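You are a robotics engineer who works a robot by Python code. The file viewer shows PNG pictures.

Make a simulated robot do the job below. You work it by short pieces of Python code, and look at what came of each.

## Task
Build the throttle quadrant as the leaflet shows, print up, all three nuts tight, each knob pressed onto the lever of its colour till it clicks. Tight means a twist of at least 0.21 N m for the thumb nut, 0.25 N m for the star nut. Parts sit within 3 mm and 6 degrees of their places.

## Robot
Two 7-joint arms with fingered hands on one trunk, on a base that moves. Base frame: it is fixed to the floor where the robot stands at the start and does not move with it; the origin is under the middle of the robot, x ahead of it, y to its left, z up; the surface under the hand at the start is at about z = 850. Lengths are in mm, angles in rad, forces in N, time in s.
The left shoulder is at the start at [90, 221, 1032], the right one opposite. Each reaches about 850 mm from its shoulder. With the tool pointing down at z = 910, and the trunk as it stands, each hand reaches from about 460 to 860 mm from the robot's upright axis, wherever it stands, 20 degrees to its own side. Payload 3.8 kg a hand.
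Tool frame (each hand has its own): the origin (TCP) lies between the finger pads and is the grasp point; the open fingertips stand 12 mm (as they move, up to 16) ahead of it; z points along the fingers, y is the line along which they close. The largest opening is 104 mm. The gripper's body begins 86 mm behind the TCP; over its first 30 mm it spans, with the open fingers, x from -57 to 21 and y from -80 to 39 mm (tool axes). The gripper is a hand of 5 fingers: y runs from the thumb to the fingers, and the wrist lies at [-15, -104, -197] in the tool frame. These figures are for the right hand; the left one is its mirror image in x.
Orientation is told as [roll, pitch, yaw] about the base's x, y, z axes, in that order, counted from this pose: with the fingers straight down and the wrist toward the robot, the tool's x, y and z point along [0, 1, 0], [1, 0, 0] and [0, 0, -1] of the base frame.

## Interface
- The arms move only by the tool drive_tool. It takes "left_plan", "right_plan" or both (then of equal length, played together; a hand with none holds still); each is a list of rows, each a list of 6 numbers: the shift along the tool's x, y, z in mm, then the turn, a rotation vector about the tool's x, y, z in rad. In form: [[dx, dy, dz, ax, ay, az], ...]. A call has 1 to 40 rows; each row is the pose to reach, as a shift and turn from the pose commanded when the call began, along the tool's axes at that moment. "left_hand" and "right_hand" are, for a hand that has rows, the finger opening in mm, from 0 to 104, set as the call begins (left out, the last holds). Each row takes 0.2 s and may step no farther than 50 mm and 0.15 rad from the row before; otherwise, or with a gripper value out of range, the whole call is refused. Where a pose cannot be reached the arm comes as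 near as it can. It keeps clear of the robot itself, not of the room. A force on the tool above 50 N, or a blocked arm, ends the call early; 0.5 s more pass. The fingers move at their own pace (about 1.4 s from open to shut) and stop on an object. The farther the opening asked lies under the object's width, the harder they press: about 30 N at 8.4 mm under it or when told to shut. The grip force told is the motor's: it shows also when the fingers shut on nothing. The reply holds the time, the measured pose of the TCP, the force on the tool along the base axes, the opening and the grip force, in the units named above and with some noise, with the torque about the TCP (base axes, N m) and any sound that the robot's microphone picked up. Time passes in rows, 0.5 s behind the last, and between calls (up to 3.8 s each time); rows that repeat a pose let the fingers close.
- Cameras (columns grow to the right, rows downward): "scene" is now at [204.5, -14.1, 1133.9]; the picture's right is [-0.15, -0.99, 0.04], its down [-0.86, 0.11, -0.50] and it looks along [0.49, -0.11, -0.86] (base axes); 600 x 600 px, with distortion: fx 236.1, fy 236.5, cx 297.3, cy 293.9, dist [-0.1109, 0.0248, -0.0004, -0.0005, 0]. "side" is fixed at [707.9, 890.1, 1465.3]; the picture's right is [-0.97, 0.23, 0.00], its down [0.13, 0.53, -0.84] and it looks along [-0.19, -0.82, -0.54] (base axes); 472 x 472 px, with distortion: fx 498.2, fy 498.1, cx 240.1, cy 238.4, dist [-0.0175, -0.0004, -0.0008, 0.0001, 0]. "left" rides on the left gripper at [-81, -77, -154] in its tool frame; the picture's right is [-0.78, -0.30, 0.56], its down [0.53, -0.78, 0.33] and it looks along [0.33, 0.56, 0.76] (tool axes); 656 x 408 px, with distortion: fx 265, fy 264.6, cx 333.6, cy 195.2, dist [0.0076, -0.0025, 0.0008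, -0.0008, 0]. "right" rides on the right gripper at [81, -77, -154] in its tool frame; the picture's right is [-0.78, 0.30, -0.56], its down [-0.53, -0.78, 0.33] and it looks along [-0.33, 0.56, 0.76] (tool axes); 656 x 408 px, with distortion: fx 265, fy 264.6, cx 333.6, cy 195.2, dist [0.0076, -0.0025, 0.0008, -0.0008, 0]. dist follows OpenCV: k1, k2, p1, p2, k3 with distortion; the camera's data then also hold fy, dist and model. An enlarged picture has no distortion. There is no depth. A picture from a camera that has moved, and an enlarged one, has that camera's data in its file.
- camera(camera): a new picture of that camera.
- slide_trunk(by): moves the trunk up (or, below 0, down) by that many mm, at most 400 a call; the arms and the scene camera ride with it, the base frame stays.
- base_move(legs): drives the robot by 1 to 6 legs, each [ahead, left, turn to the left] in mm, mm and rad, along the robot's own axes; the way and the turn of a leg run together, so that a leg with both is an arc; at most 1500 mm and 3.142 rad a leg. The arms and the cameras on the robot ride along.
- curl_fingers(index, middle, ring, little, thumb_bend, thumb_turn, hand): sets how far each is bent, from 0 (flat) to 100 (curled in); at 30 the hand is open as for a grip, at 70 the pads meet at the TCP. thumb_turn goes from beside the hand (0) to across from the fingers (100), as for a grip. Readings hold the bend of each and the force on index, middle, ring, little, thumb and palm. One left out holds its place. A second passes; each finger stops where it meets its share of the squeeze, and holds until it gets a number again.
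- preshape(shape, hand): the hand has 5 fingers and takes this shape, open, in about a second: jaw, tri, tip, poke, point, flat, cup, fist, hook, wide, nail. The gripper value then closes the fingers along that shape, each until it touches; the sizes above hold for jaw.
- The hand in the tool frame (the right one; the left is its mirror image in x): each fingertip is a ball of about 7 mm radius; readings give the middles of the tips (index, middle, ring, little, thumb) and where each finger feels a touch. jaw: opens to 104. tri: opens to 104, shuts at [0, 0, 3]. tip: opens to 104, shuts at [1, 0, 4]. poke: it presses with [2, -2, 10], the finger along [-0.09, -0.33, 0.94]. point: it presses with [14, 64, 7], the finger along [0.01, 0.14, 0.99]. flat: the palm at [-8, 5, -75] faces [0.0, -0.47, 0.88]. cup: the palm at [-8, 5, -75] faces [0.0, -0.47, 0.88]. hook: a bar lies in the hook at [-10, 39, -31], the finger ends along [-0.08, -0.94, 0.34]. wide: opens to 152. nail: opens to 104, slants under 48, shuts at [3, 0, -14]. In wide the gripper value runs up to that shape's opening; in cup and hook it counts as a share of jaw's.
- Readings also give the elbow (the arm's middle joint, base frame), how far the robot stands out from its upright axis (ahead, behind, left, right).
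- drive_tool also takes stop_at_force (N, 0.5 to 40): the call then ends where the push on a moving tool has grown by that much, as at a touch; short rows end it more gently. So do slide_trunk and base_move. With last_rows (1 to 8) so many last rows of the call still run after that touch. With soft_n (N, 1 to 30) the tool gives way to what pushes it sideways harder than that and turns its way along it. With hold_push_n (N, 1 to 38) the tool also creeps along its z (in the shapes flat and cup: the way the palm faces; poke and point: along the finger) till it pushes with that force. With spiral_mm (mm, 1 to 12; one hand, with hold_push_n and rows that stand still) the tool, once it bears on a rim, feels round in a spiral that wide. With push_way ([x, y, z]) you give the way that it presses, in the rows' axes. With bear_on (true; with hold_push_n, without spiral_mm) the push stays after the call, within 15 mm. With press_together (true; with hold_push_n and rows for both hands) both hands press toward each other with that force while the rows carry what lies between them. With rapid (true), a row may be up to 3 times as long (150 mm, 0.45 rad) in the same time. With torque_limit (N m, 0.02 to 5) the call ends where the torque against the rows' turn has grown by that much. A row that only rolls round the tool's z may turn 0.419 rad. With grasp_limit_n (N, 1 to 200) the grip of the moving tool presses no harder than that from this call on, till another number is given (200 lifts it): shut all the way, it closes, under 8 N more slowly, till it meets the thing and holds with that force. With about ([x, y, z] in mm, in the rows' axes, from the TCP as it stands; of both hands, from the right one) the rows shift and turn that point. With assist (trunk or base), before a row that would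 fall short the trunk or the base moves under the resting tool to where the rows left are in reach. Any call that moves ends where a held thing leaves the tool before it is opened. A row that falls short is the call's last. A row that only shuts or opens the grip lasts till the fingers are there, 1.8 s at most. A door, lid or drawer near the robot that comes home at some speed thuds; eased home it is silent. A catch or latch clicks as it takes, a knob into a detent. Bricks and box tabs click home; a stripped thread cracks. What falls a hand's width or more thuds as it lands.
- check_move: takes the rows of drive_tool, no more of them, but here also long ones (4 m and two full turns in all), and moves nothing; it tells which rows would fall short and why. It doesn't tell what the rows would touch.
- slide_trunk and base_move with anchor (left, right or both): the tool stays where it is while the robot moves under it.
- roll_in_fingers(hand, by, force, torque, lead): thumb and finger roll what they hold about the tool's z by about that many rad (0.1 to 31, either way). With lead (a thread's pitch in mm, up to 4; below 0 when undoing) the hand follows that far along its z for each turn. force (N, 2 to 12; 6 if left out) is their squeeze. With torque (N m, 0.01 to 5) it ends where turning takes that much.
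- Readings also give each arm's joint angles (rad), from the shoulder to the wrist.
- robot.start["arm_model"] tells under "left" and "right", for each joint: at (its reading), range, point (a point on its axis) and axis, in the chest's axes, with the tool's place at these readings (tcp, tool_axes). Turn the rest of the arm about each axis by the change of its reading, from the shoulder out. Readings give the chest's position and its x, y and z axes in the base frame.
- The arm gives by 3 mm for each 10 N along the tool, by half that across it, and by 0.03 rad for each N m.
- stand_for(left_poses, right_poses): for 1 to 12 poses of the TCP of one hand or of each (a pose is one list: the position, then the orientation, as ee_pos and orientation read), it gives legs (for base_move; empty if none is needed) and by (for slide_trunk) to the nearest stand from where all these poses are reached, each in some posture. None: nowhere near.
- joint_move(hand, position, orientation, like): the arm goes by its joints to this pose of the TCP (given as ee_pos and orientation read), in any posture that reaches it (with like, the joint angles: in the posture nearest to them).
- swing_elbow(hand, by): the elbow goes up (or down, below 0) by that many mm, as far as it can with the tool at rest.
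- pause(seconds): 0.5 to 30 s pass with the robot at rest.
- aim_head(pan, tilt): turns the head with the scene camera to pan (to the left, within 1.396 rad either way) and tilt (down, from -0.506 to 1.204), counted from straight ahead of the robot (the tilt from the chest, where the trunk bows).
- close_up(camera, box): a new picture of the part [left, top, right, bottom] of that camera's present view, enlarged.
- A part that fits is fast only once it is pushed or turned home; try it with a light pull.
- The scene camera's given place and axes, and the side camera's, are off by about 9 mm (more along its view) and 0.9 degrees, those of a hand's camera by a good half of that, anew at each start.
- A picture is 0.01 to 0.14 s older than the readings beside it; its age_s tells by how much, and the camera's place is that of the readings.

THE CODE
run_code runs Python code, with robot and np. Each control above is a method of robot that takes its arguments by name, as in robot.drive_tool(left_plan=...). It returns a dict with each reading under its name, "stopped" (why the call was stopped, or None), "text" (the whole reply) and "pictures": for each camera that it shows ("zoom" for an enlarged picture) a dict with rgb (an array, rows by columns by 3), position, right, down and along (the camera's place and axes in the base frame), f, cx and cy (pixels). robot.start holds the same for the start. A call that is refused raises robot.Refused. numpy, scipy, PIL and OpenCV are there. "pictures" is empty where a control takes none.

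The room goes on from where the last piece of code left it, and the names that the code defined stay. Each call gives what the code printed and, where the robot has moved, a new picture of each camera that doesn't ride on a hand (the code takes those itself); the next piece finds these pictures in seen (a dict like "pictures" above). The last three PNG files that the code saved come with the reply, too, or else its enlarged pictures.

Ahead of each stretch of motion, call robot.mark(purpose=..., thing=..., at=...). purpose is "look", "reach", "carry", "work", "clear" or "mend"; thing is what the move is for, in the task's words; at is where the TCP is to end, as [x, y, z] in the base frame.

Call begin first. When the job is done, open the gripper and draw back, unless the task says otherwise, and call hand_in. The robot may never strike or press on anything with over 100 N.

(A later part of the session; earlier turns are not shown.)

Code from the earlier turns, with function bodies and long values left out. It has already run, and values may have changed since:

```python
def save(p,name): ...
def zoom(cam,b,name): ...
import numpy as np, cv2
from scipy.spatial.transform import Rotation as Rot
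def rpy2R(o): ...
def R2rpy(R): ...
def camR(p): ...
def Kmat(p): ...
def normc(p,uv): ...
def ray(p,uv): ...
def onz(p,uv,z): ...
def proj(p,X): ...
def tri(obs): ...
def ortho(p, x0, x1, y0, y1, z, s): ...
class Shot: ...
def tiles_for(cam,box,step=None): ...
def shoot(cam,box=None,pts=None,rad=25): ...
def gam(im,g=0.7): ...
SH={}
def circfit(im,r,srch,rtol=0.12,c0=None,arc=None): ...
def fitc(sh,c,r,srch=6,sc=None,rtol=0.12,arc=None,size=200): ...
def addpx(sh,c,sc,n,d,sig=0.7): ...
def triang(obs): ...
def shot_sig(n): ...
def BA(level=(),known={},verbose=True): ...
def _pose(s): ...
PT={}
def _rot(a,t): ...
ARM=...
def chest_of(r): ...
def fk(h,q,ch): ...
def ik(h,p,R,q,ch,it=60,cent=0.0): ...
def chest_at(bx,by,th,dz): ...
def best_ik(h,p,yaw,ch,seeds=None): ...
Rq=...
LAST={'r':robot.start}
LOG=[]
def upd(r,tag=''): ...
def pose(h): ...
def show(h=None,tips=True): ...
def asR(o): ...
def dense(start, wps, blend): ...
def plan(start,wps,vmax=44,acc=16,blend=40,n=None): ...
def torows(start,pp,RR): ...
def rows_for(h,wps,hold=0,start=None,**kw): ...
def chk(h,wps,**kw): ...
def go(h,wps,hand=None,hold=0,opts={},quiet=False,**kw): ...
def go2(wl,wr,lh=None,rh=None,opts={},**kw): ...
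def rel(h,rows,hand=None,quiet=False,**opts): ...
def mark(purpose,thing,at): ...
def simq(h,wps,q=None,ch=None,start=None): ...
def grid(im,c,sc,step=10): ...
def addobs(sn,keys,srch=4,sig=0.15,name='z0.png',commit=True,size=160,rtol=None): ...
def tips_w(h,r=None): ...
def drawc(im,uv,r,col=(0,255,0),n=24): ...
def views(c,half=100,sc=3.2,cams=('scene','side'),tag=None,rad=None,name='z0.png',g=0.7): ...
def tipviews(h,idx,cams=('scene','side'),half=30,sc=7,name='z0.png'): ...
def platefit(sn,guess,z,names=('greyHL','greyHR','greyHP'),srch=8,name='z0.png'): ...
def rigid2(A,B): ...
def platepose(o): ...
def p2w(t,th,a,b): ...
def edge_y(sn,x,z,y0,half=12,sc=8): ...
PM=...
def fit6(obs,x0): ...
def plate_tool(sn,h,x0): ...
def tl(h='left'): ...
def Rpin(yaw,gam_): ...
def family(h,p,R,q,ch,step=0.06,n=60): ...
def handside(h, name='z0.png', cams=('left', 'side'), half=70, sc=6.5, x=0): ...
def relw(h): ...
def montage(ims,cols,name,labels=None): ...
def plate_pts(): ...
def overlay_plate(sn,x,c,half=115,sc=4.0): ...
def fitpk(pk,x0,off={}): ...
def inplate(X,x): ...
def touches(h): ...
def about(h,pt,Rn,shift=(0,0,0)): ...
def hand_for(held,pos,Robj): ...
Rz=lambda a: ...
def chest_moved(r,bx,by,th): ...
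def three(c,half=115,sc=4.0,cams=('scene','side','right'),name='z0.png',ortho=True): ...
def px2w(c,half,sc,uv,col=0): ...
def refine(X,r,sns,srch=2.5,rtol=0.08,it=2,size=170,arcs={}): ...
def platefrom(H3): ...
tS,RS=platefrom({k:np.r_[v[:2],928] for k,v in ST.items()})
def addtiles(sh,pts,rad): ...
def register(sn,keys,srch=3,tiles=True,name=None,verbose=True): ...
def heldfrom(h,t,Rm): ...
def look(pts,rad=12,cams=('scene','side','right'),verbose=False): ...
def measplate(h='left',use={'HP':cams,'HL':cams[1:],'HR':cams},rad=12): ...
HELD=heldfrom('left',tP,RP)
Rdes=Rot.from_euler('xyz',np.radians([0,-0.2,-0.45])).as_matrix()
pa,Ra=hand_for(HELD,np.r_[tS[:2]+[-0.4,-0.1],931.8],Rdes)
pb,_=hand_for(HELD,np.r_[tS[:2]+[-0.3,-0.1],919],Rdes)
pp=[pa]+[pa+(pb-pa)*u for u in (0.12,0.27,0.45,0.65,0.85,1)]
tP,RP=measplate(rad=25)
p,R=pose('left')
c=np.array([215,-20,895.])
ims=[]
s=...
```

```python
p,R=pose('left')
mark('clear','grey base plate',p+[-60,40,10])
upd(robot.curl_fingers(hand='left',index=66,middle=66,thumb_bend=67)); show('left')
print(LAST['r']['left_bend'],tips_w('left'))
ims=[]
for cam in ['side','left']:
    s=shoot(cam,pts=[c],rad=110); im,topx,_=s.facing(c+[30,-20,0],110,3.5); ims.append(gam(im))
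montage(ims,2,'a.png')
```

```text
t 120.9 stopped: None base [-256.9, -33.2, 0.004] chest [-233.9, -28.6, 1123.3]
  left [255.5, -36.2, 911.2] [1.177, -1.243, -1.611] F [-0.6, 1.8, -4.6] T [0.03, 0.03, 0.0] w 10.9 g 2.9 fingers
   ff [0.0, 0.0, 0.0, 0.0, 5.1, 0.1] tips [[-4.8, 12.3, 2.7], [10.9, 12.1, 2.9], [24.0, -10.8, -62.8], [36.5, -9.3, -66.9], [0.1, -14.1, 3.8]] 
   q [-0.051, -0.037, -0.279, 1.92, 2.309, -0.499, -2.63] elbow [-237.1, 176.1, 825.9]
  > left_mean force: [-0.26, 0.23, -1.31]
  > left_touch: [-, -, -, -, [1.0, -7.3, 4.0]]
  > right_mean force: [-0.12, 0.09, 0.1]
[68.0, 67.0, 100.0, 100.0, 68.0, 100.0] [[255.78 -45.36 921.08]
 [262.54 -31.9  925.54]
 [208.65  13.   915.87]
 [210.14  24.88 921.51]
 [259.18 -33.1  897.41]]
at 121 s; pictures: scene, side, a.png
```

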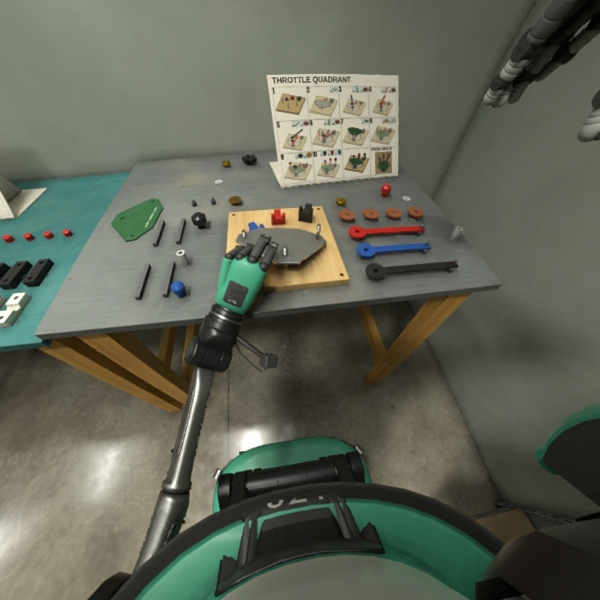

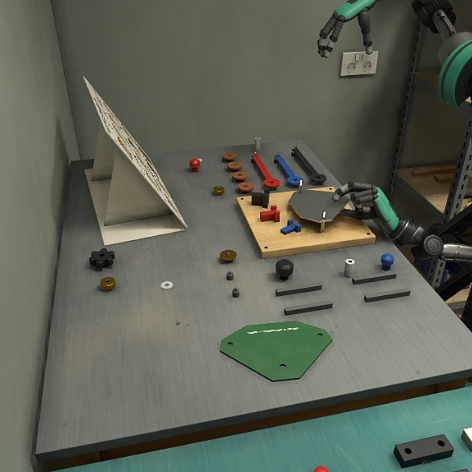

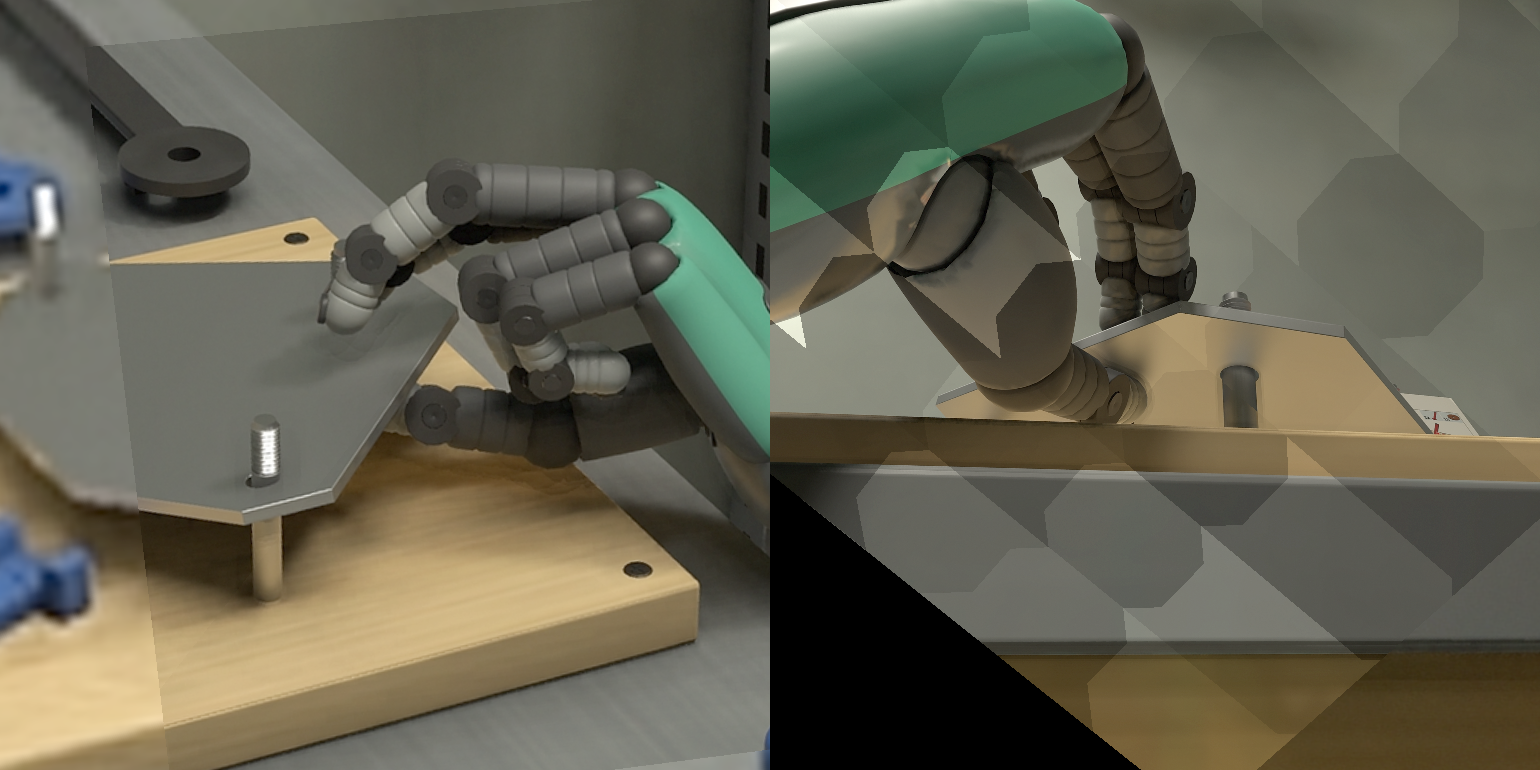

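```python
p,R=pose('left'); kn=np.array([200,-8,890.]); ax=np.array([0.41,0.91,0]); ax/=np.linalg.norm(ax)
def piv(p,R,c,Q,sh=(0,0,0)): return (c+Q@(p-c)+np.array(sh,float),Q@R)
w1=piv(p,R,kn,Rot.from_rotvec(ax*np.radians(9)).as_matrix(),(-2,1,0))
w2=piv(p,R,kn,Rot.from_rotvec(ax*np.radians(13)).as_matrix(),(-27,20,1))
go('left',[w1,w2],vmax=8,acc=4,blend=8,opts=dict(stop_at_force=8))
print(LAST['r']['left_bend'],tips_w('left'))
three(np.array([270,-60,885.]),115,2.7,ortho=False)
```

```text
t 124.1 stopped: None base [-256.9, -33.2, 0.004] chest [-234.1, -28.7, 1123.4]
  left [232.4, -17.7, 900.4] [0.693, -1.116, -1.166] F [-0.5, 0.1, 0.5] T [-0.01, -0.01, 0.03] w 11.2 g 0.0 fingers
   ff [0.0, 0.1, 0.0, 0.1, 0.1, 0.0] tips [[-5.9, 11.8, 4.2], [10.9, 12.1, 2.9], [24.0, -10.8, -62.8], [36.5, -9.3, -66.9], [-0.7, -12.7, 2.8]] 
   q [-0.063, 0.297, -0.407, 2.136, 2.232, -0.113, -2.332] elbow [-237.8, 266.0, 835.4]
  > left joints allow a turn about the tool's z of: [1.92, -0.349]
[66.0, 67.0, 100.0, 100.0, 67.0, 100.0] [[235.21 -28.98 907.93]
 [242.23 -14.65 913.35]
 [188.11  30.69 918.66]
 [190.86  42.04 924.9 ]
 [232.27 -14.23 887.85]]
at 124 s; pictures: scene, side, z0.png
```

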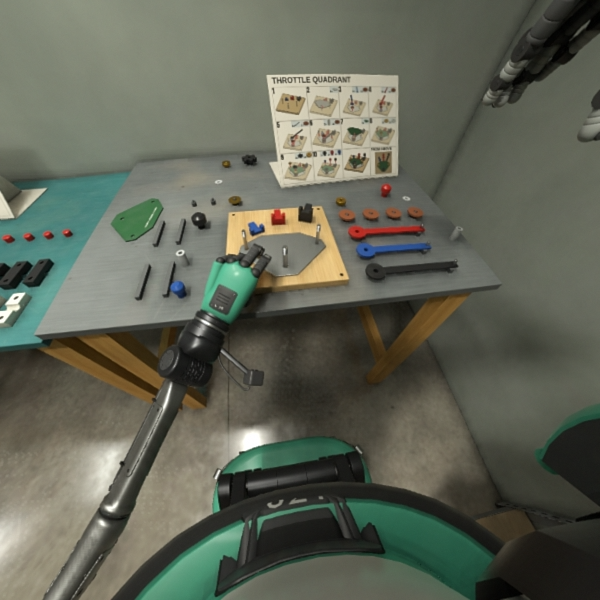

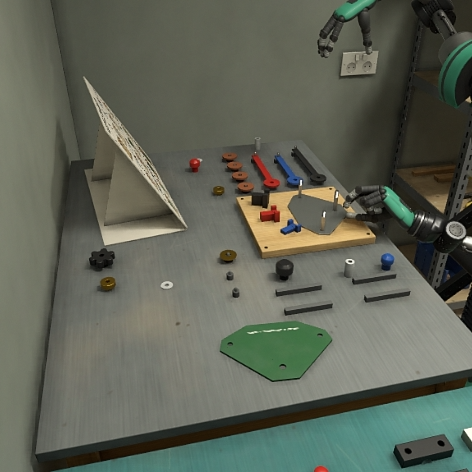

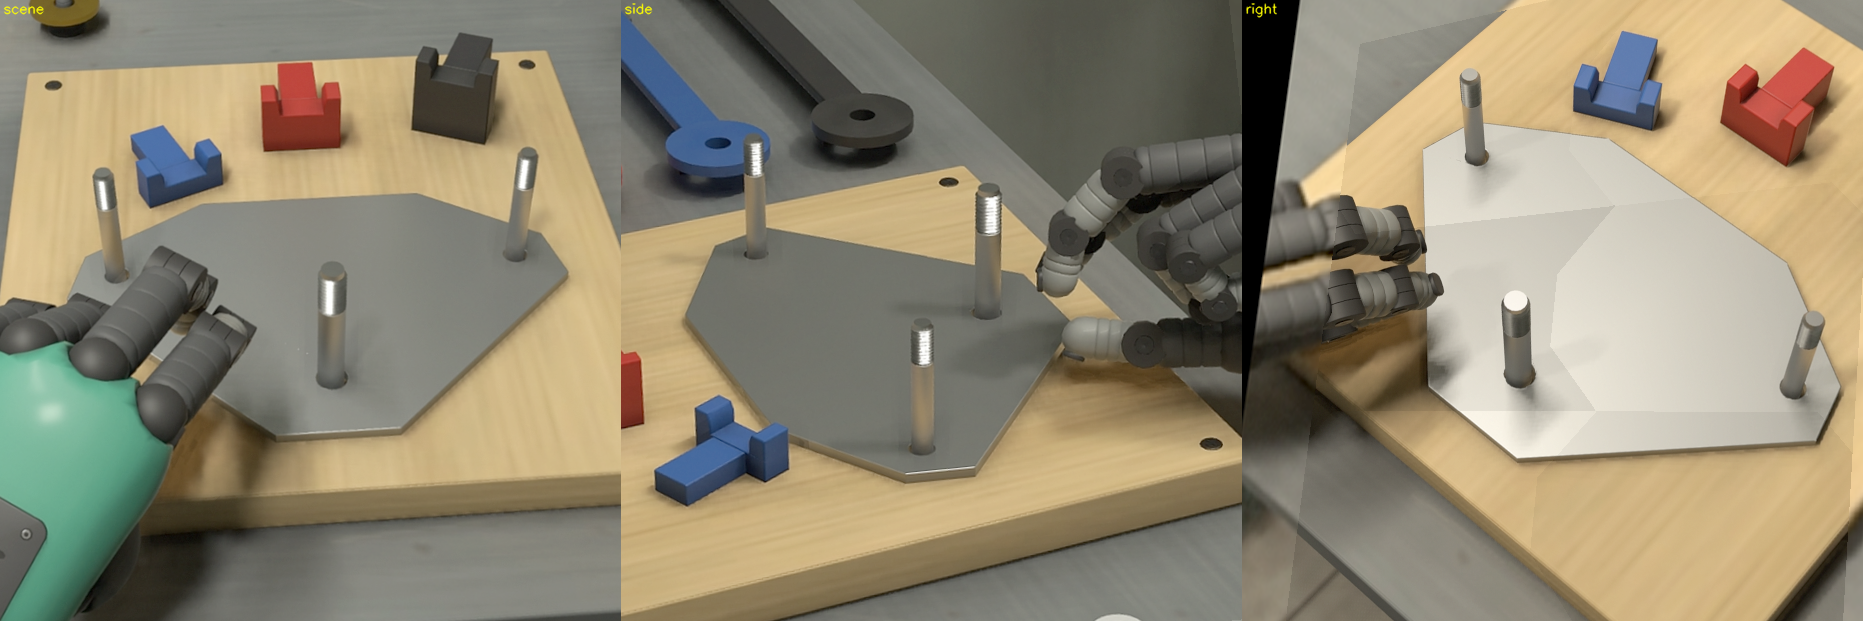

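```python
for tag,r in LOG[-9:]: print(r['t'],r['right_ee_pos'],r['right_orientation'],r['chest position'],r['robot x, y, heading'])
print(Rq)
# overlay of the plate outline at its seat
ims=[]
for cam in ['scene','side','right']:
    sh=SH['t'+cam]; im,topx,_=sh.facing(np.array([290,-65,875.]),110,2.8); im=gam(im).copy()
    for k in ['nL','nR','eR1','eR2','fR','fL','eL1','eL2']:
        u=topx(np.r_[tS[:2],875.1]+RS@np.r_[PM[k],0]); cv2.circle(im,(int(u[0]*16),int(u[1]*16)),30,(255,0,0),-1,cv2.LINE_AA,4)
    ims.append(im)
montage(ims,3,'a.png')
p,R=pose('left')
wl=[(p+[-12,12,55],R),([225,170,1010],-1.1)]
o=simq('left',wl); print('left',max(x[0] for x in o),min(x[1] for x in o),o[-1][2],o[-1][3])
wr=[([400,-255,960],0.0),(np.r_[PT['brown1'][:2],895],0.0)]
o=simq('right',wr); print('right',max(x[0] for x in o),min(x[1] for x in o),o[-1][2],o[-1][3])
_=chk('left',wl); _=chk('right',wr)
```

```text
107.4 [317.2, -371.7, 1181.0] [0.0, 0.004, -0.241] [21.4, -4.3, 1123.3] [-1.2, -2.5, -0.247]
109.7 [139.9, -313.9, 1179.8] [-0.002, 0.003, 0.004] [-235.4, -29.5, 1123.3] [-257.3, -33.2, 0.004]
114.4 [143.3, -313.1, 1180.2] [-0.002, 0.003, 0.004] [-234.1, -28.7, 1124.7] [-256.9, -33.2, 0.004]
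115.6 [143.2, -313.2, 1180.0] [-0.002, 0.003, 0.004] [-234.1, -28.8, 1124.6] [-256.9, -33.2, 0.004]
116.5 [143.1, -313.5, 1179.9] [0.0, 0.003, 0.004] [-234.3, -29.0, 1124.6] [-256.9, -33.2, 0.004]
118.3 [143.2, -313.2, 1180.0] [-0.002, 0.003, 0.004] [-234.2, -28.8, 1124.6] [-256.9, -33.2, 0.004]
119.6 [143.2, -313.3, 1180.0] [-0.002, 0.003, 0.004] [-234.0, -28.8, 1123.4] [-256.9, -33.2, 0.004]
120.9 [143.3, -312.9, 1179.9] [-0.002, 0.003, 0.004] [-233.9, -28.6, 1123.3] [-256.9, -33.2, 0.004]
124.1 [143.1, -313.2, 1179.9] [-0.002, 0.003, 0.004] [-234.1, -28.7, 1123.4] [-256.9, -33.2, 0.004]
{'b1': ([416, -251, 865], 0.3), 'b4': ([416, -455, 865], 0), 'piv': ([243, -66, 945], 1.0), 'piv.5': ([243, -66, 945], 0.5), 'blk': ([212, -310, 865], 0), 'blkup': ([212, -310, 945], 0), 'blu': ([278, -310, 865], 0), 'bluP': ([295, -43, 880], 2.0), 'bluP2': ([295, -43, 945], 2.0), 'spR': ([312, -521, 880], 0), 'studR': ([305, -145, 945], 0.6), 'rk': ([528, -409, 875], 0)}
left 37.2675440482835 0.0 [ -77.29  456.48 1166.33] [ 2.2   1.21 -1.83  1.92 -1.1   1.09  2.68]
right 0.01792633476081125 0.041656074362454554 [  38.01 -401.43 1211.9 ] [-0.92  2.52  0.76  1.42  1.54 -0.65  0.89]
14 rows: every row is in reach
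left fingertips at the last pose, as now bent (base frame): [[224.0, 156.0, 1005.0], [239.0, 164.0, 1006.0], [241.0, 189.0, 1072.0], [252.0, 195.0, 1076.0], [218.0, 181.0, 1006.0]]
13 rows: every row is in reach
right fingertips at the last pose, as now bent (base frame): [[474.0, -245.0, 893.0], [475.0, -262.0, 892.0], [475.0, -279.0, 896.0], [473.0, -294.0, 915.0], [357.0, -251.0, 894.0]]
at 124 s; pictures: scene, side, a.png
```

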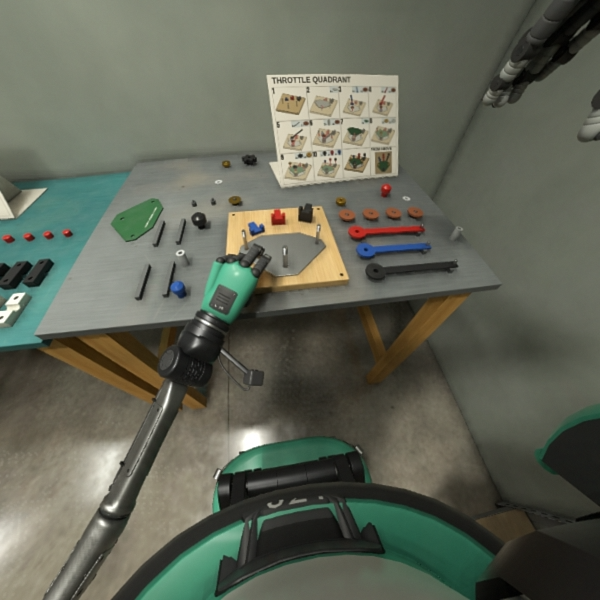

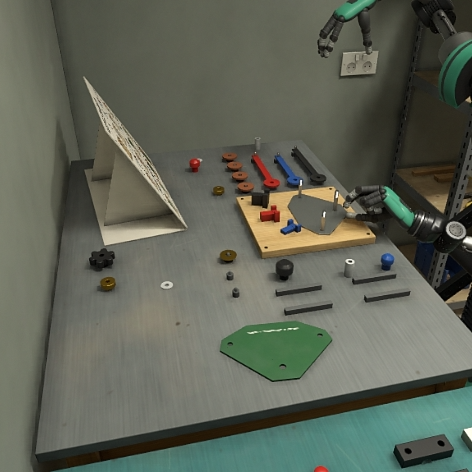

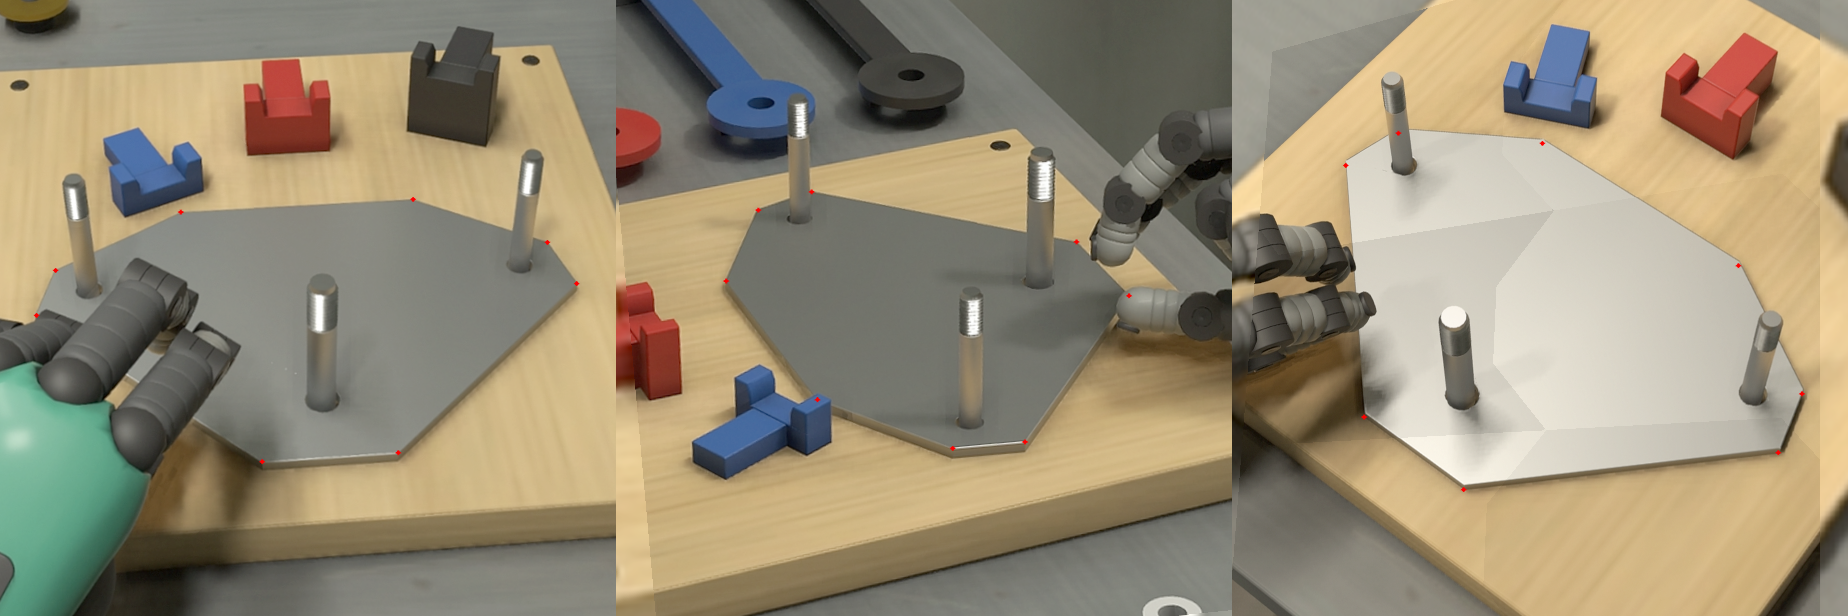

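```python
ch=chest_of(LAST['r'])
q0L=np.array(robot.start['left_joint angles']); print(q0L)
for yaw in (-0.3,-0.7,-1.1):
    q,e,P,mg=ik('left',np.array([225,170,1010.]),asR(yaw),q0L,ch,it=120,cent=0.01); print(yaw,q,round(e,1),round(mg,2),P[3])
qr=np.array(LAST['r']['right_joint angles'])
for nm,(pp,yaws) in {'b1':([418,-252,870],(0,.3,.6)),'b4':([417,-455,870],(0,.3)),'piv':([244,-66,945],(0,.5,1,1.5)),'pivlow':([244,-66,885],(0,.5,1)),'blu':([279,-305,870],(0,)),'blk':([213,-315,870],(0,)),'bluP':([290,-46,888],(1.99,)),'bluP2':([290,-46,945],(1.99,)),'redP':([299,-66,945],(1.56,)),'blkP':([300,-90,945],(1.15,))}.items():
    for y in yaws:
        q,e,P,mg=ik('right',np.array(pp,float),asR(y),qr,ch,it=150,cent=0.01); print(nm,y,q,round(e,1),round(mg,2),P[3])
```

```text
[ 2.23  0.34 -1.06  1.74  1.36 -2.01  1.28]
-0.3 [ 1.59  1.22 -1.11  2.19  1.32 -1.34  0.66] 0.0 0.32 [ -70.61  458.   1110.26]
-0.7 [ 1.49  1.23 -1.    2.08  1.57 -1.25  0.14] 0.0 0.43 [ -74.81  459.54 1100.82]
-1.1 [ 1.46  1.16 -0.97  1.92  1.81 -1.32 -0.36] 0.0 0.59 [ -59.13  451.29 1093.19]
b1 0 [-0.94  2.56  0.69  1.41  1.52 -0.58  0.94] 0.0 0.01 [  44.28 -393.71 1208.32]
b1 0.3 [-0.98  2.5   0.74  1.35  1.86 -0.49  0.3 ] 0.0 0.06 [  40.11 -407.4  1195.68]
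b1 0.6 [-1.1   2.45  0.9   1.22  2.19 -0.6  -0.36] 0.0 0.05 [  41.22 -416.56 1169.05]
b4 0 [-0.99  2.27  0.69  1.14  2.01 -0.55  0.09] 0.0 0.16 [   1.22 -460.65 1174.33]
b4 0.3 [-1.14  2.24  0.9   0.97  2.29 -0.69 -0.51] 0.0 0.01 [   4.71 -462.81 1148.78]
piv 0 [-0.92  2.57  1.18  2.04  1.2  -1.22  1.57] 0.0 0.0 [  42.81 -385.   1224.06]
piv 0.5 [-0.73  2.51  0.93  2.05  1.39 -0.73  1.02] 0.0 0.05 [  13.73 -401.04 1257.66]
piv 1 [-0.77  2.47  0.92  1.92  1.95 -0.57  0.03] 0.0 0.1 [  13.2  -413.17 1244.26]
piv 1.5 [-0.93  2.48  1.05  1.7   2.39 -0.82 -0.83] 0.0 0.08 [  33.17 -406.87 1214.7 ]
pivlow 0 [-1.11  2.57  1.18  2.04  1.01 -1.22  1.63] 0.0 0.0 [  58.3  -384.94 1179.65]
pivlow 0.5 [-0.82  2.57  0.85  2.04  1.16 -0.65  1.2 ] 0.0 0.0 [  32.62 -389.27 1239.5 ]
pivlow 1 [-0.82  2.54  0.8   1.92  1.86 -0.41  0.08] 0.0 0.03 [  29.11 -397.47 1236.3 ]
blu 0 [-0.61  2.08  0.5   2.03  1.1  -0.71  1.16] 0.0 0.48 [ -65.05 -496.66 1208.08]
blk 0 [ 0.48  1.4  -0.41  2.27  0.9  -1.14  0.86] 0.0 0.24 [-149.2  -534.99 1065.23]
bluP 1.99 [-1.15  2.57  1.16  1.46  2.47 -1.04 -1.42] 47.9 0.0 [  60.95 -385.14 1167.32]
bluP2 1.99 [-1.15  2.57  1.3   1.42  2.42 -1.18 -1.33] 40.6 0.0 [  60.74 -383.97 1171.3 ]
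redP 1.56 [-1.15  2.57  1.29  1.4   2.31 -1.02 -0.94] 1.8 0.0 [  60.76 -384.02 1171.08]
blkP 1.15 [-0.88  2.51  0.96  1.63  2.3  -0.69 -0.53] 0.0 0.06 [  31.91 -402.82 1223.62]
at 124 s; pictures: none, as the robot has not moved
```

```python
rng=np.random.default_rng(0)
def sols(h,p,R,ch,n=14,seeds=[]):
    m=ARM[h]; out=[]
    for q in list(seeds)+[m['lo']+(m['hi']-m['lo'])*rng.uniform(0.1,0.9,7) for _ in range(n)]:
        q,e,P,mg=ik(h,np.array(p,float),asR(R),q,ch,it=100,cent=0.01)
        if e<1.5 and not any(np.abs(q-o[0]).max()<0.4 for o in out): out.append((q,mg,P[3]))
    return sorted(out,key=lambda o:-o[1])
for nm,(pp,y) in {'b1':([418,-252,870],0),'b4':([417,-455,870],0),'piv':([244,-66,945],0.5),'pivlow':([244,-66,885],.5),'blu':([279,-305,870],0),'blk':([213,-315,870],0),'bluP':([290,-46,888],1.99),'bluP2':([290,-46,945],1.99),'redP':([299,-66,945],1.56)}.items():
    for q,mg,el in sols('right',pp,y,ch,seeds=[[1.5,1.2,-1,2,1.5,-1.3,0.1],qr])[:4]: print(nm,y,q,round(mg,2),el.round())
```

```text
b1 0 [ 1.37  0.75 -1.15  1.41  0.89 -1.15  0.66] 0.86 [  27. -427. 1042.]
b1 0 [ 1.82  0.78 -1.81  1.41  1.18 -0.9   0.83] 0.75 [  35. -433. 1125.]
b1 0 [ 1.43  0.76 -1.25  1.41 -2.2   1.11 -2.45] 0.55 [  28. -431. 1055.]
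b1 0 [ 0.9   0.09 -0.04  1.41  0.09 -1.49  0.03] 0.49 [  20. -273.  918.]
b4 0 [ 1.31  0.96 -1.01  1.14  1.2  -1.    0.12] 1.01 [ -16. -474. 1052.]
b4 0 [ 1.    0.66 -0.23  1.14  0.71 -1.27 -0.09] 0.74 [  -1. -422.  979.]
b4 0 [ 1.11  0.1   0.6   1.14 -0.08 -1.43 -0.59] 0.5 [  53. -295.  965.]
b4 0 [ 1.92 -0.13  2.02  1.14 -1.29 -0.94 -1.2 ] 0.27 [  96. -238. 1155.]
piv 0.5 [ 2.08  0.76 -1.84  2.05 -1.89  0.98 -2.2 ] 0.47 [  28. -428. 1184.]
piv 0.5 [ 1.54  0.75 -1.27  2.05  1.06 -1.31  0.78] 0.47 [  36. -427. 1077.]
piv 0.5 [ 1.01  0.46 -0.7   2.05  0.73 -1.68  0.49] 0.33 [  22. -361.  952.]
piv 0.5 [-0.73  2.51  0.93  2.05  1.39 -0.73  1.02] 0.05 [  14. -401. 1258.]
pivlow 0.5 [ 1.78  0.77 -1.7   2.04 -2.12  1.03 -2.2 ] 0.47 [  36. -432. 1119.]
pivlow 0.5 [ 1.82  0.77 -1.75  2.04  1.04 -1.    0.96] 0.47 [  36. -431. 1128.]
pivlow 0.5 [ 1.38  0.75 -1.28  2.04  0.9  -1.24  0.78] 0.47 [  26. -427. 1040.]
pivlow 0.5 [ 1.    0.59 -0.87  2.04  0.72 -1.46  0.57] 0.47 [   6. -392.  957.]
blu 0 [ 1.79  1.28 -1.77  2.03 -2.14  0.99 -2.2 ] 0.48 [ -82. -521. 1116.]
blu 0 [ 1.57  1.29 -1.52  2.03  0.98 -1.04  0.91] 0.48 [ -84. -521. 1098.]
blu 0 [ 1.17  1.25 -1.08  2.03  0.93 -1.13  0.84] 0.48 [ -88. -518. 1065.]
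blu 0 [ 0.59  0.93 -0.34  2.03  0.73 -1.4   0.58] 0.48 [ -94. -478.  962.]
blk 0 [-0.24  1.94  0.14  2.27 -2.16  0.76 -1.95] 0.24 [-123. -520. 1204.]
blk 0 [ 1.38  1.5  -1.36  2.27 -2.21  1.04 -2.19] 0.24 [-144. -538. 1104.]
blk 0 [-0.24  1.95  0.14  2.27  0.99 -0.75  1.2 ] 0.24 [-122. -519. 1207.]
blk 0 [ 1.09  1.49 -1.06  2.27  0.93 -1.06  0.93] 0.24 [-145. -538. 1097.]
bluP 1.99 [ 1.66  0.4  -1.51  1.15 -1.04  1.36  1.83] 0.64 [  85. -336. 1093.]
bluP 1.99 [ 1.51  0.38 -1.27  1.15  1.9  -1.47 -1.27] 0.53 [  82. -330. 1060.]
bluP2 1.99 [ 1.8   0.4  -1.58  1.15 -0.92  1.4   1.86] 0.61 [  86. -336. 1130.]
bluP2 1.99 [ 1.63  0.38 -1.28  1.15  1.98 -1.52 -1.21] 0.48 [  86. -331. 1091.]
redP 1.56 [ 1.96  0.57 -1.81  1.39 -0.87  1.05  2.22] 0.76 [  62. -383. 1164.]
redP 1.56 [ 1.52  0.54 -1.16  1.39  1.77 -1.35 -0.77] 0.66 [  66. -376. 1069.]
redP 1.56 [ 1.53  0.55 -1.18  1.39 -1.36  1.34  2.37] 0.63 [  66. -377. 1072.]
at 124 s; pictures: none, as the robot has not moved
```

```python
def jsim(h,qb,qa=None,n=8):
    qa=np.array(LAST['r'][h+'_joint angles'] if qa is None else qa); ch=chest_of(LAST['r']); sg=1 if h=='right' else -1
    for u in np.linspace(0,1,n+1):
        x,T,P,A=fk(h,qa+(qb-qa)*u,ch); print(round(u,2),'tcp',x.round(),'z',T[:,2].round(2),'cam',(x+T@[81*sg,-77,-154]).round(),'wrist',P[5].round(),'elb',P[3].round())
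qL,e,P,mg=ik('left',np.array([225,170,1010.]),asR(-1.1),[1.2,1.0,-0.8,1.92,1.81,-1.32,-0.36],ch,it=100,cent=0.005); print(qL,mg); jsim('left',qL)
qR,e,P,mg=ik('right',np.r_[PT['brown1'][:2],950],asR(0.),[1.37,0.75,-1.15,1.41,0.89,-1.15,0.66],ch,it=100,cent=0.005); print(qR,mg); jsim('right',qR)
```

```text
[ 1.33  1.12 -0.81  1.92  1.76 -1.38 -0.35] 0.5909352551313793
0.0 tcp [231. -18. 901.] z [ 0.86 -0.39 -0.34] cam [ 47.   5. 862.] wrist [ 51. 113. 879.] elb [-237.  267.  836.]
0.12 tcp [222. -53. 941.] z [ 0.75 -0.6  -0.27] cam [ 53.  16. 888.] wrist [ 84. 119. 904.] elb [-187.  294.  841.]
0.25 tcp [207. -74. 961.] z [ 0.59 -0.75 -0.31] cam [ 60.  37. 911.] wrist [115. 128. 934.] elb [-142.  321.  858.]
0.38 tcp [194. -76. 964.] z [ 0.42 -0.8  -0.43] cam [ 70.  67. 937.] wrist [142. 142. 969.] elb [-102.  346.  885.]
0.5 tcp [189. -57. 960.] z [ 0.29 -0.74 -0.61] cam [ 83. 100. 971.] wrist [ 166.  160. 1008.] elb [-72. 370. 919.]
0.62 tcp [195. -20. 956.] z [ 0.19 -0.59 -0.78] cam [  96.  133. 1012.] wrist [ 184.  182. 1052.] elb [-51. 392. 958.]
0.75 tcp [207.  34. 961.] z [ 0.13 -0.39 -0.91] cam [ 106.  161. 1061.] wrist [ 196.  208. 1101.] elb [-41. 413. 999.]
0.88 tcp [219.  99. 979.] z [ 0.07 -0.17 -0.98] cam [ 113.  183. 1113.] wrist [ 198.  237. 1153.] elb [ -42.  431. 1039.]
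1.0 tcp [ 225.  170. 1010.] z [-0. -0. -1.] cam [ 118.  202. 1164.] wrist [ 191.  270. 1207.] elb [ -54.  446. 1076.]
[ 1.5   0.74 -1.11  1.42  0.97 -1.29  0.62] 0.7189137656035685
0.0 tcp [ 143. -312. 1181.] z [-0. -0. -1.] cam [  66. -231. 1335.] wrist [  39. -327. 1379.] elb [-203. -510. 1251.]
0.12 tcp [ 174. -367. 1173.] z [ 0.06  0.13 -0.99] cam [  97. -299. 1333.] wrist [  57. -396. 1362.] elb [-200. -529. 1205.]
0.25 tcp [ 206. -407. 1146.] z [ 0.09  0.23 -0.97] cam [ 130. -351. 1312.] wrist [  83. -448. 1329.] elb [-185. -540. 1161.]
0.38 tcp [ 241. -426. 1106.] z [ 0.09  0.31 -0.95] cam [ 169. -381. 1276.] wrist [ 118. -476. 1286.] elb [-160. -541. 1121.]
0.5 tcp [ 280. -421. 1061.] z [ 0.07  0.34 -0.94] cam [ 213. -382. 1235.] wrist [ 161. -478. 1242.] elb [-125. -533. 1089.]
0.62 tcp [ 320. -394. 1018.] z [ 0.03  0.34 -0.94] cam [ 257. -355. 1193.] wrist [ 208. -453. 1203.] elb [ -85. -517. 1067.]
0.75 tcp [ 357. -351.  983.] z [-0.01  0.28 -0.96] cam [ 295. -306. 1158.] wrist [ 253. -405. 1174.] elb [ -42. -493. 1057.]
0.88 tcp [ 390. -301.  960.] z [-0.02  0.17 -0.99] cam [ 324. -241. 1128.] wrist [ 289. -340. 1156.] elb [  -1. -463. 1059.]
1.0 tcp [ 418. -252.  950.] z [ 0.  0. -1.] cam [ 341. -171. 1104.] wrist [ 314. -267. 1147.] elb [  36. -426. 1072.]
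at 124 s; pictures: none, as the robot has not moved
```

```python
mark('clear','grey base plate',[225,170,1010])
p,R=pose('left')
go('left',[(p+[-8,8,30],R),(p+[-12,50,95],Rot.from_rotvec(ax*0.15).as_matrix()@R)],vmax=36,acc=14,quiet=True); show('left',False)
jsim('left',qL)
```

```text
t 125.8 stopped: None base [-256.9, -33.2, 0.004] chest [-233.9, -28.8, 1122.9]
  left [220.1, 31.4, 994.4] [0.509, -0.991, -1.007] F [0.4, -0.5, 0.1] T [0.01, 0.02, 0.02] w 10.4 g 0.2 fingers
  > left joints allow a turn about the tool's z of: [0.524, -1.571]
0.0 tcp [220.  33. 995.] z [ 0.8  -0.36 -0.48] cam [ 32.  58. 982.] wrist [  39.  164. 1006.] elb [-145.  432.  955.]
0.12 tcp [ 219.    9. 1026.] z [ 0.75 -0.53 -0.4 ] cam [ 40.  68. 998.] wrist [  66.  172. 1017.] elb [-126.  434.  965.]
0.25 tcp [ 210.   -8. 1041.] z [ 0.64 -0.66 -0.39] cam [  47.   85. 1011.] wrist [  92.  181. 1033.] elb [-110.  436.  977.]
0.38 tcp [ 201.  -14. 1041.] z [ 0.52 -0.72 -0.47] cam [  55.  107. 1025.] wrist [ 116.  192. 1053.] elb [-95. 438. 990.]
0.5 tcp [ 196.   -6. 1030.] z [ 0.39 -0.69 -0.6 ] cam [  65.  131. 1042.] wrist [ 138.  205. 1077.] elb [ -82.  440. 1006.]
0.62 tcp [ 199.   18. 1015.] z [ 0.29 -0.59 -0.76] cam [  77.  156. 1066.] wrist [ 157.  219. 1105.] elb [ -71.  441. 1022.]
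0.75 tcp [ 207.   58. 1003.] z [ 0.2  -0.41 -0.89] cam [  90.  176. 1096.] wrist [ 173.  234. 1136.] elb [ -63.  443. 1039.]
0.88 tcp [ 218.  110. 1000.] z [ 0.11 -0.2  -0.97] cam [ 104.  191. 1129.] wrist [ 184.  251. 1170.] elb [ -57.  445. 1057.]
1.0 tcp [ 225.  170. 1009.] z [-0.  0. -1.] cam [ 118.  202. 1163.] wrist [ 191.  270. 1206.] elb [ -54.  446. 1076.]
at 126 s; pictures: scene, side
```

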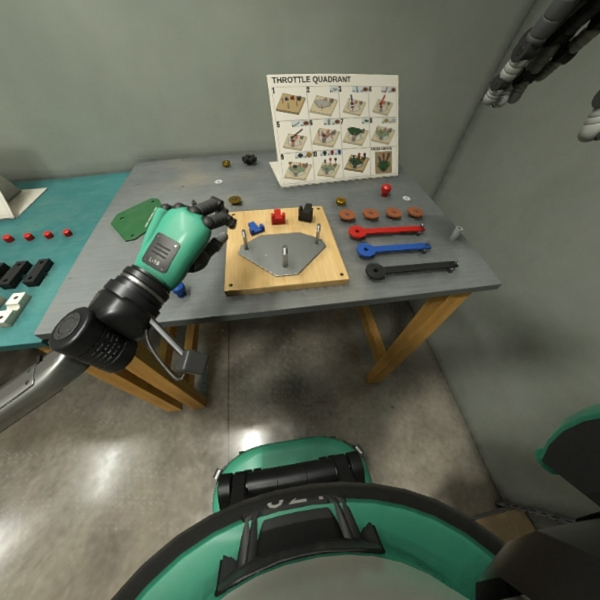

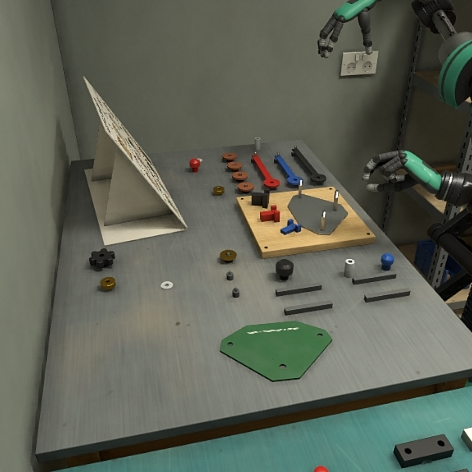

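```python
def jmove(h,p,R,like):
    o=R2rpy(asR(R)); r=upd(robot.joint_move(hand=h,position=[float(x) for x in p],orientation=[float(x) for x in o],like=[float(x) for x in like])); show(h); return r
jmove('left',[215,180,1010],-1.1,qL)
mark('reach','brown washer',np.r_[PT['brown1'][:2],870])
upd(robot.preshape(shape='tri',hand='right'))
jmove('right',np.r_[PT['brown1'][:2],950],0.,qR)
```

```text
t 129.0 stopped: None base [-256.9, -33.2, 0.004] chest [-234.1, -28.7, 1123.2]
  left [214.1, 181.4, 1010.4] [0.002, -0.002, -1.104] F [0.1, -0.5, 0.3] T [0.0, 0.0, 0.01] w 10.4 g 0.1 fingers
   ff [0.1, 0.1, 0.1, 0.0, 0.0, 0.0] tips [[-5.5, 12.9, 4.0], [10.9, 12.1, 2.9], [24.0, -10.8, -62.8], [36.5, -9.3, -66.9], [0.4, -12.1, 3.6]] 
   q [1.288, 1.166, -0.764, 1.953, 1.782, -1.381, -0.368] elbow [-66.8, 453.5, 1078.7]
t 132.8 stopped: None base [-256.9, -33.2, 0.004] chest [-237.0, -28.7, 1125.1]
  right [420.9, -252.2, 950.7] [0.0, 0.0, -0.001] F [0.0, 0.5, 0.6] T [-0.03, -0.05, 0.0] w 102.3 g 0.1 tri
   ff [0.0, 0.1, 0.0, 0.1, 0.0, 0.0] tips [[8.9, 57.8, 2.5], [-9.2, 58.9, 3.8], [-24.6, -7.3, -55.5], [-35.5, -8.4, -61.5], [0.3, -59.9, 2.5]] 
   q [1.463, 0.723, -1.061, 1.41, 0.942, -1.306, 0.599] elbow [35.1, -421.5, 1066.3]
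at 133 s; pictures: scene, side
```

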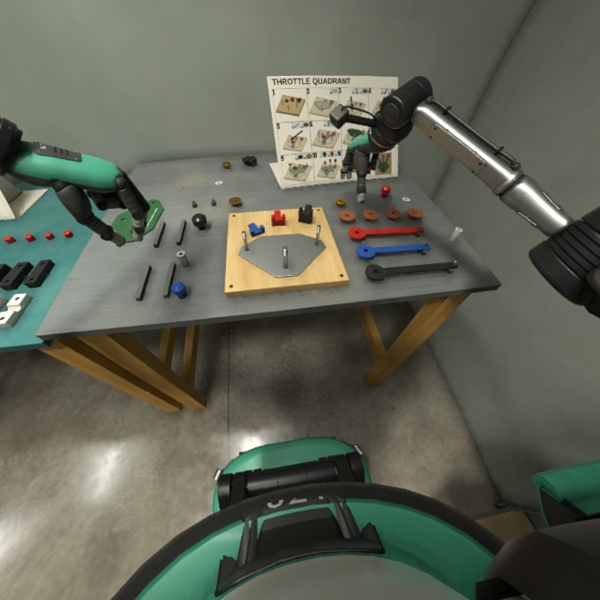

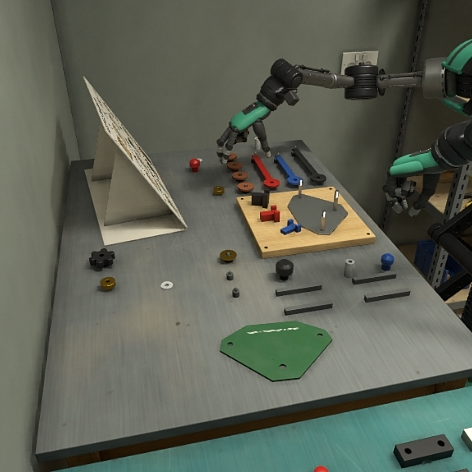

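```python
go('right',[(np.r_[PT['brown1'][:2],885],0.)],hand=54,vmax=26,acc=12)
print(tips_w('right'))
def tipshow(h,c,half=60,sc=5,cams=('scene','side',None),idx=(0,1,4),name='a.png',extra=[]):
    ims=[];T=tips_w(h)
    for cam in cams:
        cam=cam or h
        sh=SH['t'+cam]=shoot(cam,pts=[c],rad=half*1.05); im,topx,_=sh.facing(c,half,sc); im=gam(im).copy(); o,_=sh.pose()
        for i in idx: drawc(im,topx(T[i]),7*sc*np.linalg.norm(c-o)/np.linalg.norm(T[i]-o))
        for X in extra:
            u=topx(X); cv2.circle(im,(int(u[0]*16),int(u[1]*16)),30,(255,0,0),-1,cv2.LINE_AA,4)
        ims.append(im)
    montage(ims,len(ims),name)
tipshow('right',PT['brown1']+[0,0,8])
```

```text
t 134.9 stopped: None base [-256.9, -33.2, 0.004] chest [-236.6, -28.6, 1125.0]
  right [414.9, -251.8, 885.8] [0.002, -0.002, -0.001] F [0.7, -0.4, 0.0] T [-0.04, 0.05, 0.02] w 53.4 g 0.0 tri
   ff [0.0, 0.1, 0.0, 0.0, 0.0, 0.1] tips [[9.0, 34.0, 4.0], [-9.5, 33.7, 3.4], [-24.6, -7.3, -55.5], [-37.3, -8.1, -60.9], [0.2, -35.2, 3.1]] 
   q [1.346, 0.738, -1.08, 1.431, 0.876, -1.197, 0.639] elbow [26.9, -429.2, 1040.2]
  > right joints allow a turn about the tool's z of: [1.571, -1.396]
[[ 448.92 -242.83  881.89]
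 [ 448.6  -261.33  882.45]
 [ 407.46 -276.5   941.24]
 [ 406.64 -289.21  946.61]
 [ 379.71 -251.56  882.63]]
at 135 s; pictures: scene, side, a.png
```

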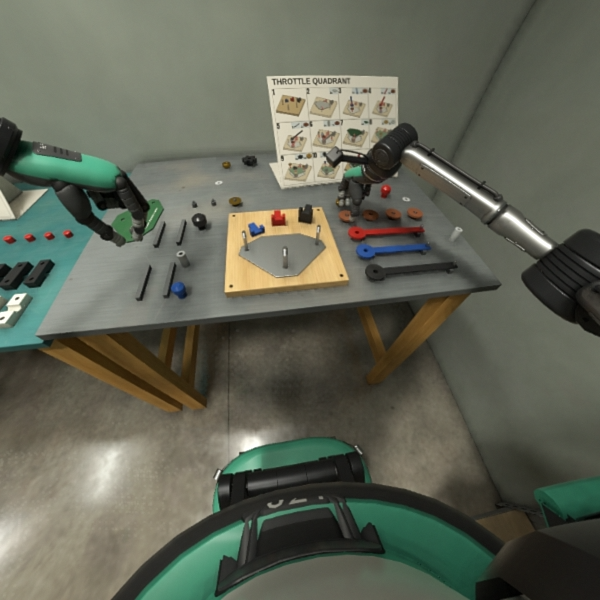

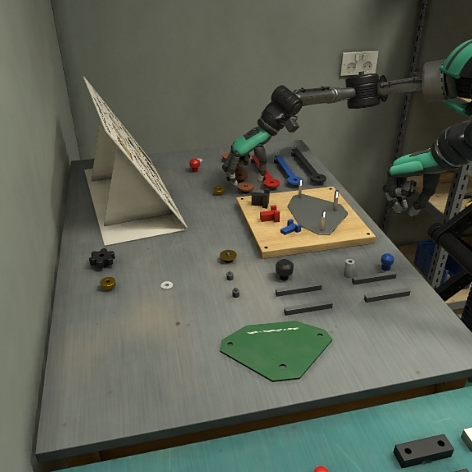

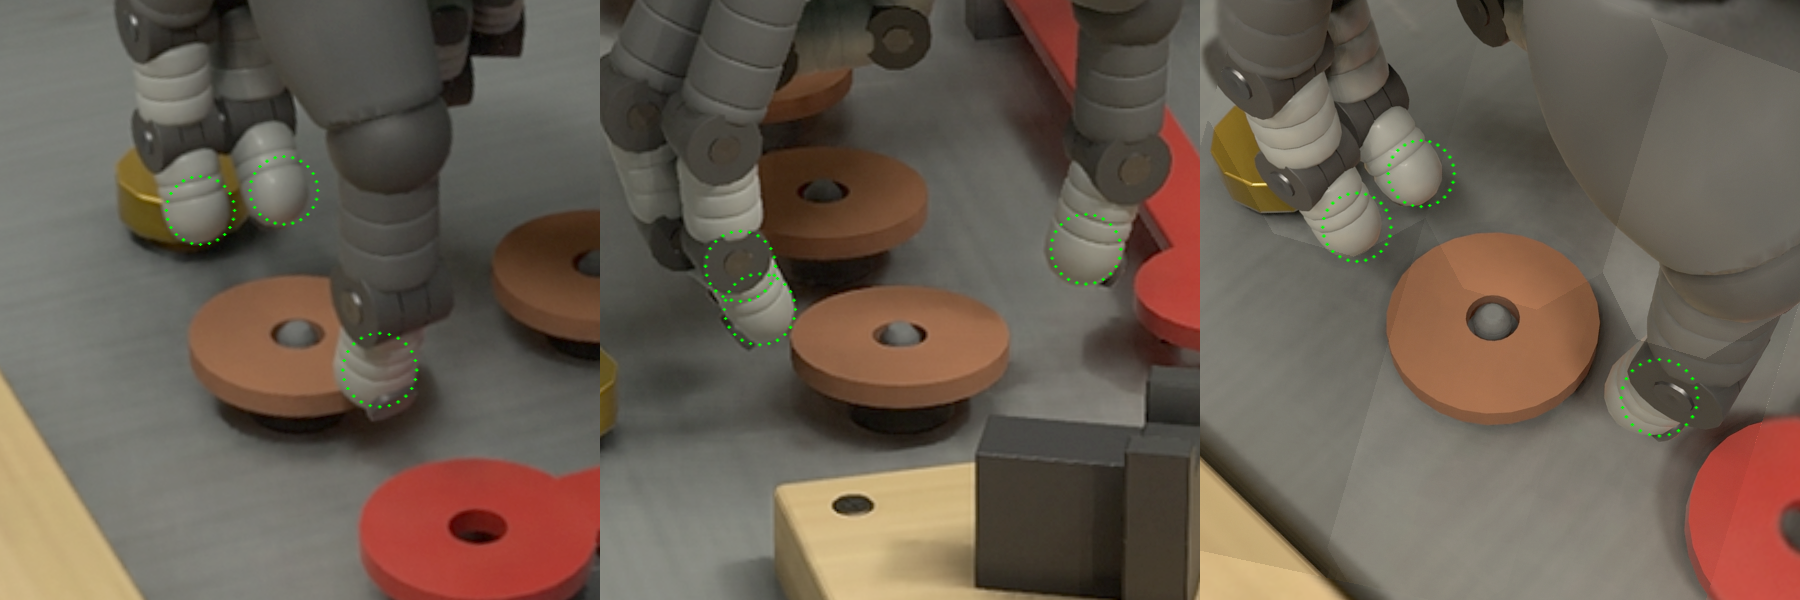

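```python
CMD={'right':(np.array([415.4,-251.3,884.3]),asR(0.)),'left':(np.array([215,180,1010.]),asR(-1.1))}
def after(h,rows,r,opts):
    p,R=CMD[h]; l=np.array(rows[-1]); pn=p+R@l[:3]; Rn=R@Rot.from_rotvec(l[3:]).as_matrix(); pm,Rm=pose(h)
    d=pm-pn; a=Rot.from_matrix(Rm@Rn.T).as_rotvec()
    if r.get('stopped') or any(k in opts for k in('hold_push_n','soft_n','spiral_mm')) or np.linalg.norm(d)>5: CMD[h]=(pm,Rm); print('  (cmd reset; off',d.round(1),')')
    else: CMD[h]=(pn,Rn); print('  off cmd',d.round(1),np.degrees(a).round(2))
def brief(h):
    r=LAST['r']; print('t',r['t'],h,r[h+'_ee_pos'],r[h+'_orientation'],'F',r.get(h+'_mean force',r[h+'_ft_force']),'T',r[h+'_wrist_torque'],'w',r[h+'_gripper_width'],'g',r[h+'_grip_force'],'ff',r[h+'_finger forces'],'elbow',r[h+'_elbow'])
    if r.get('stopped'): print('  STOPPED:',r['stopped'])
    known=('t:','left_','right_','trunk travel','robot x','stands out','chest ','head pan','left joints allow','right joints allow')
    for l in r.get('text','').split('\n'):
        if l.strip() and not l.startswith(known): print('  >',l)
def mv(h,wps,hand=None,hold=0,vmax=44,acc=16,blend=40,n=None,**opts):
    rows=rows_for(h,wps,hold,start=CMD[h],vmax=vmax,acc=acc,blend=blend,n=n); a={h+'_plan':rows}; a.update(opts)
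    if hand is not None: a[h+'_hand']=float(hand)
    r=upd(robot.drive_tool(**a),'mv '+h); brief(h); after(h,rows,r,opts); return r
def mv2(wl,wr,lh=None,rh=None,vmax=44,acc=16,blend=40,hold=0,**opts):
    kw=dict(vmax=vmax,acc=acc,blend=blend); n=max(len(rows_for('left',wl,start=CMD['left'],**kw)),len(rows_for('right',wr,start=CMD['right'],**kw)))
    a=dict(left_plan=rows_for('left',wl,hold,start=CMD['left'],n=n,**kw),right_plan=rows_for('right',wr,hold,start=CMD['right'],n=n,**kw)); a.update(opts)
    if lh is not None: a['left_hand']=float(lh)
    if rh is not None: a['right_hand']=float(rh)
    r=upd(robot.drive_tool(**a),'mv2')
    for h in('left','right'): brief(h); after(h,a[h+'_plan'],r,opts)
    return r
def grip(h,w,n=1,**opts):
    a={h+'_plan':[[0.]*6]*n,h+'_hand':float(w)}; a.update(opts); r=upd(robot.drive_tool(**a),'grip '+h); brief(h); after(h,a[h+'_plan'],r,opts)
    print('   tips',r[h+'_fingertips'],'touch',r.get(h+'_touch')); return r
def ck(h,wps,**kw):
    rows=rows_for(h,wps,start=CMD[h],**kw); r=robot.check_move(**{h+'_plan':rows}); print(len(rows),'rows:',r['text'].split('\n')[0][:600]); return r
mv('right',[(np.r_[PT['brown1'][:2],868.5],0.)],vmax=12,acc=8)
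grip('right',0,grasp_limit_n=15)
print(tips_w('right'))
tipshow('right',PT['brown1']+[0,0,4],half=50,sc=6)
```

```text
t 135.8 right [419.0, -251.7, 868.9] [0.002, 0.0, -0.001] F [-0.1, -0.6, -0.8] T [0.0, -0.01, 0.0] w 53.4 g 0.1 ff [0.0, 0.0, 0.0, 0.0, 0.1, 0.1] elbow [27.8, -424.8, 1032.6]
  off cmd [0.9 0.  0.4] [ 0.11 -0.   -0.06]
t 137.3 right [419.0, -251.7, 869.0] [0.002, -0.002, -0.001] F [-0.18, 0.16, 0.04] T [-0.06, 0.0, -0.05] w 34.9 g 15.2 ff [6.6, 7.2, 0.0, 0.0, 13.5, 0.0] elbow [27.8, -424.8, 1032.6]
  off cmd [0.9 0.  0.5] [ 0.11 -0.11 -0.06]
   tips [[9.2, 24.3, 3.6], [-8.8, 23.8, 3.6], [-25.2, -7.5, -60.3], [-36.1, -8.7, -66.8], [1.1, -26.7, 3.3]] touch [[7.9, 19.9, 4.2], [-7.3, 19.0, 3.9], None, None, [0.1, -20.7, 2.9]]
[[ 443.32 -242.52  865.47]
 [ 442.8  -260.52  865.43]
 [ 411.35 -277.01  929.23]
 [ 410.13 -287.92  935.71]
 [ 392.31 -250.57  865.65]]
at 137 s; pictures: scene, side, a.png
```

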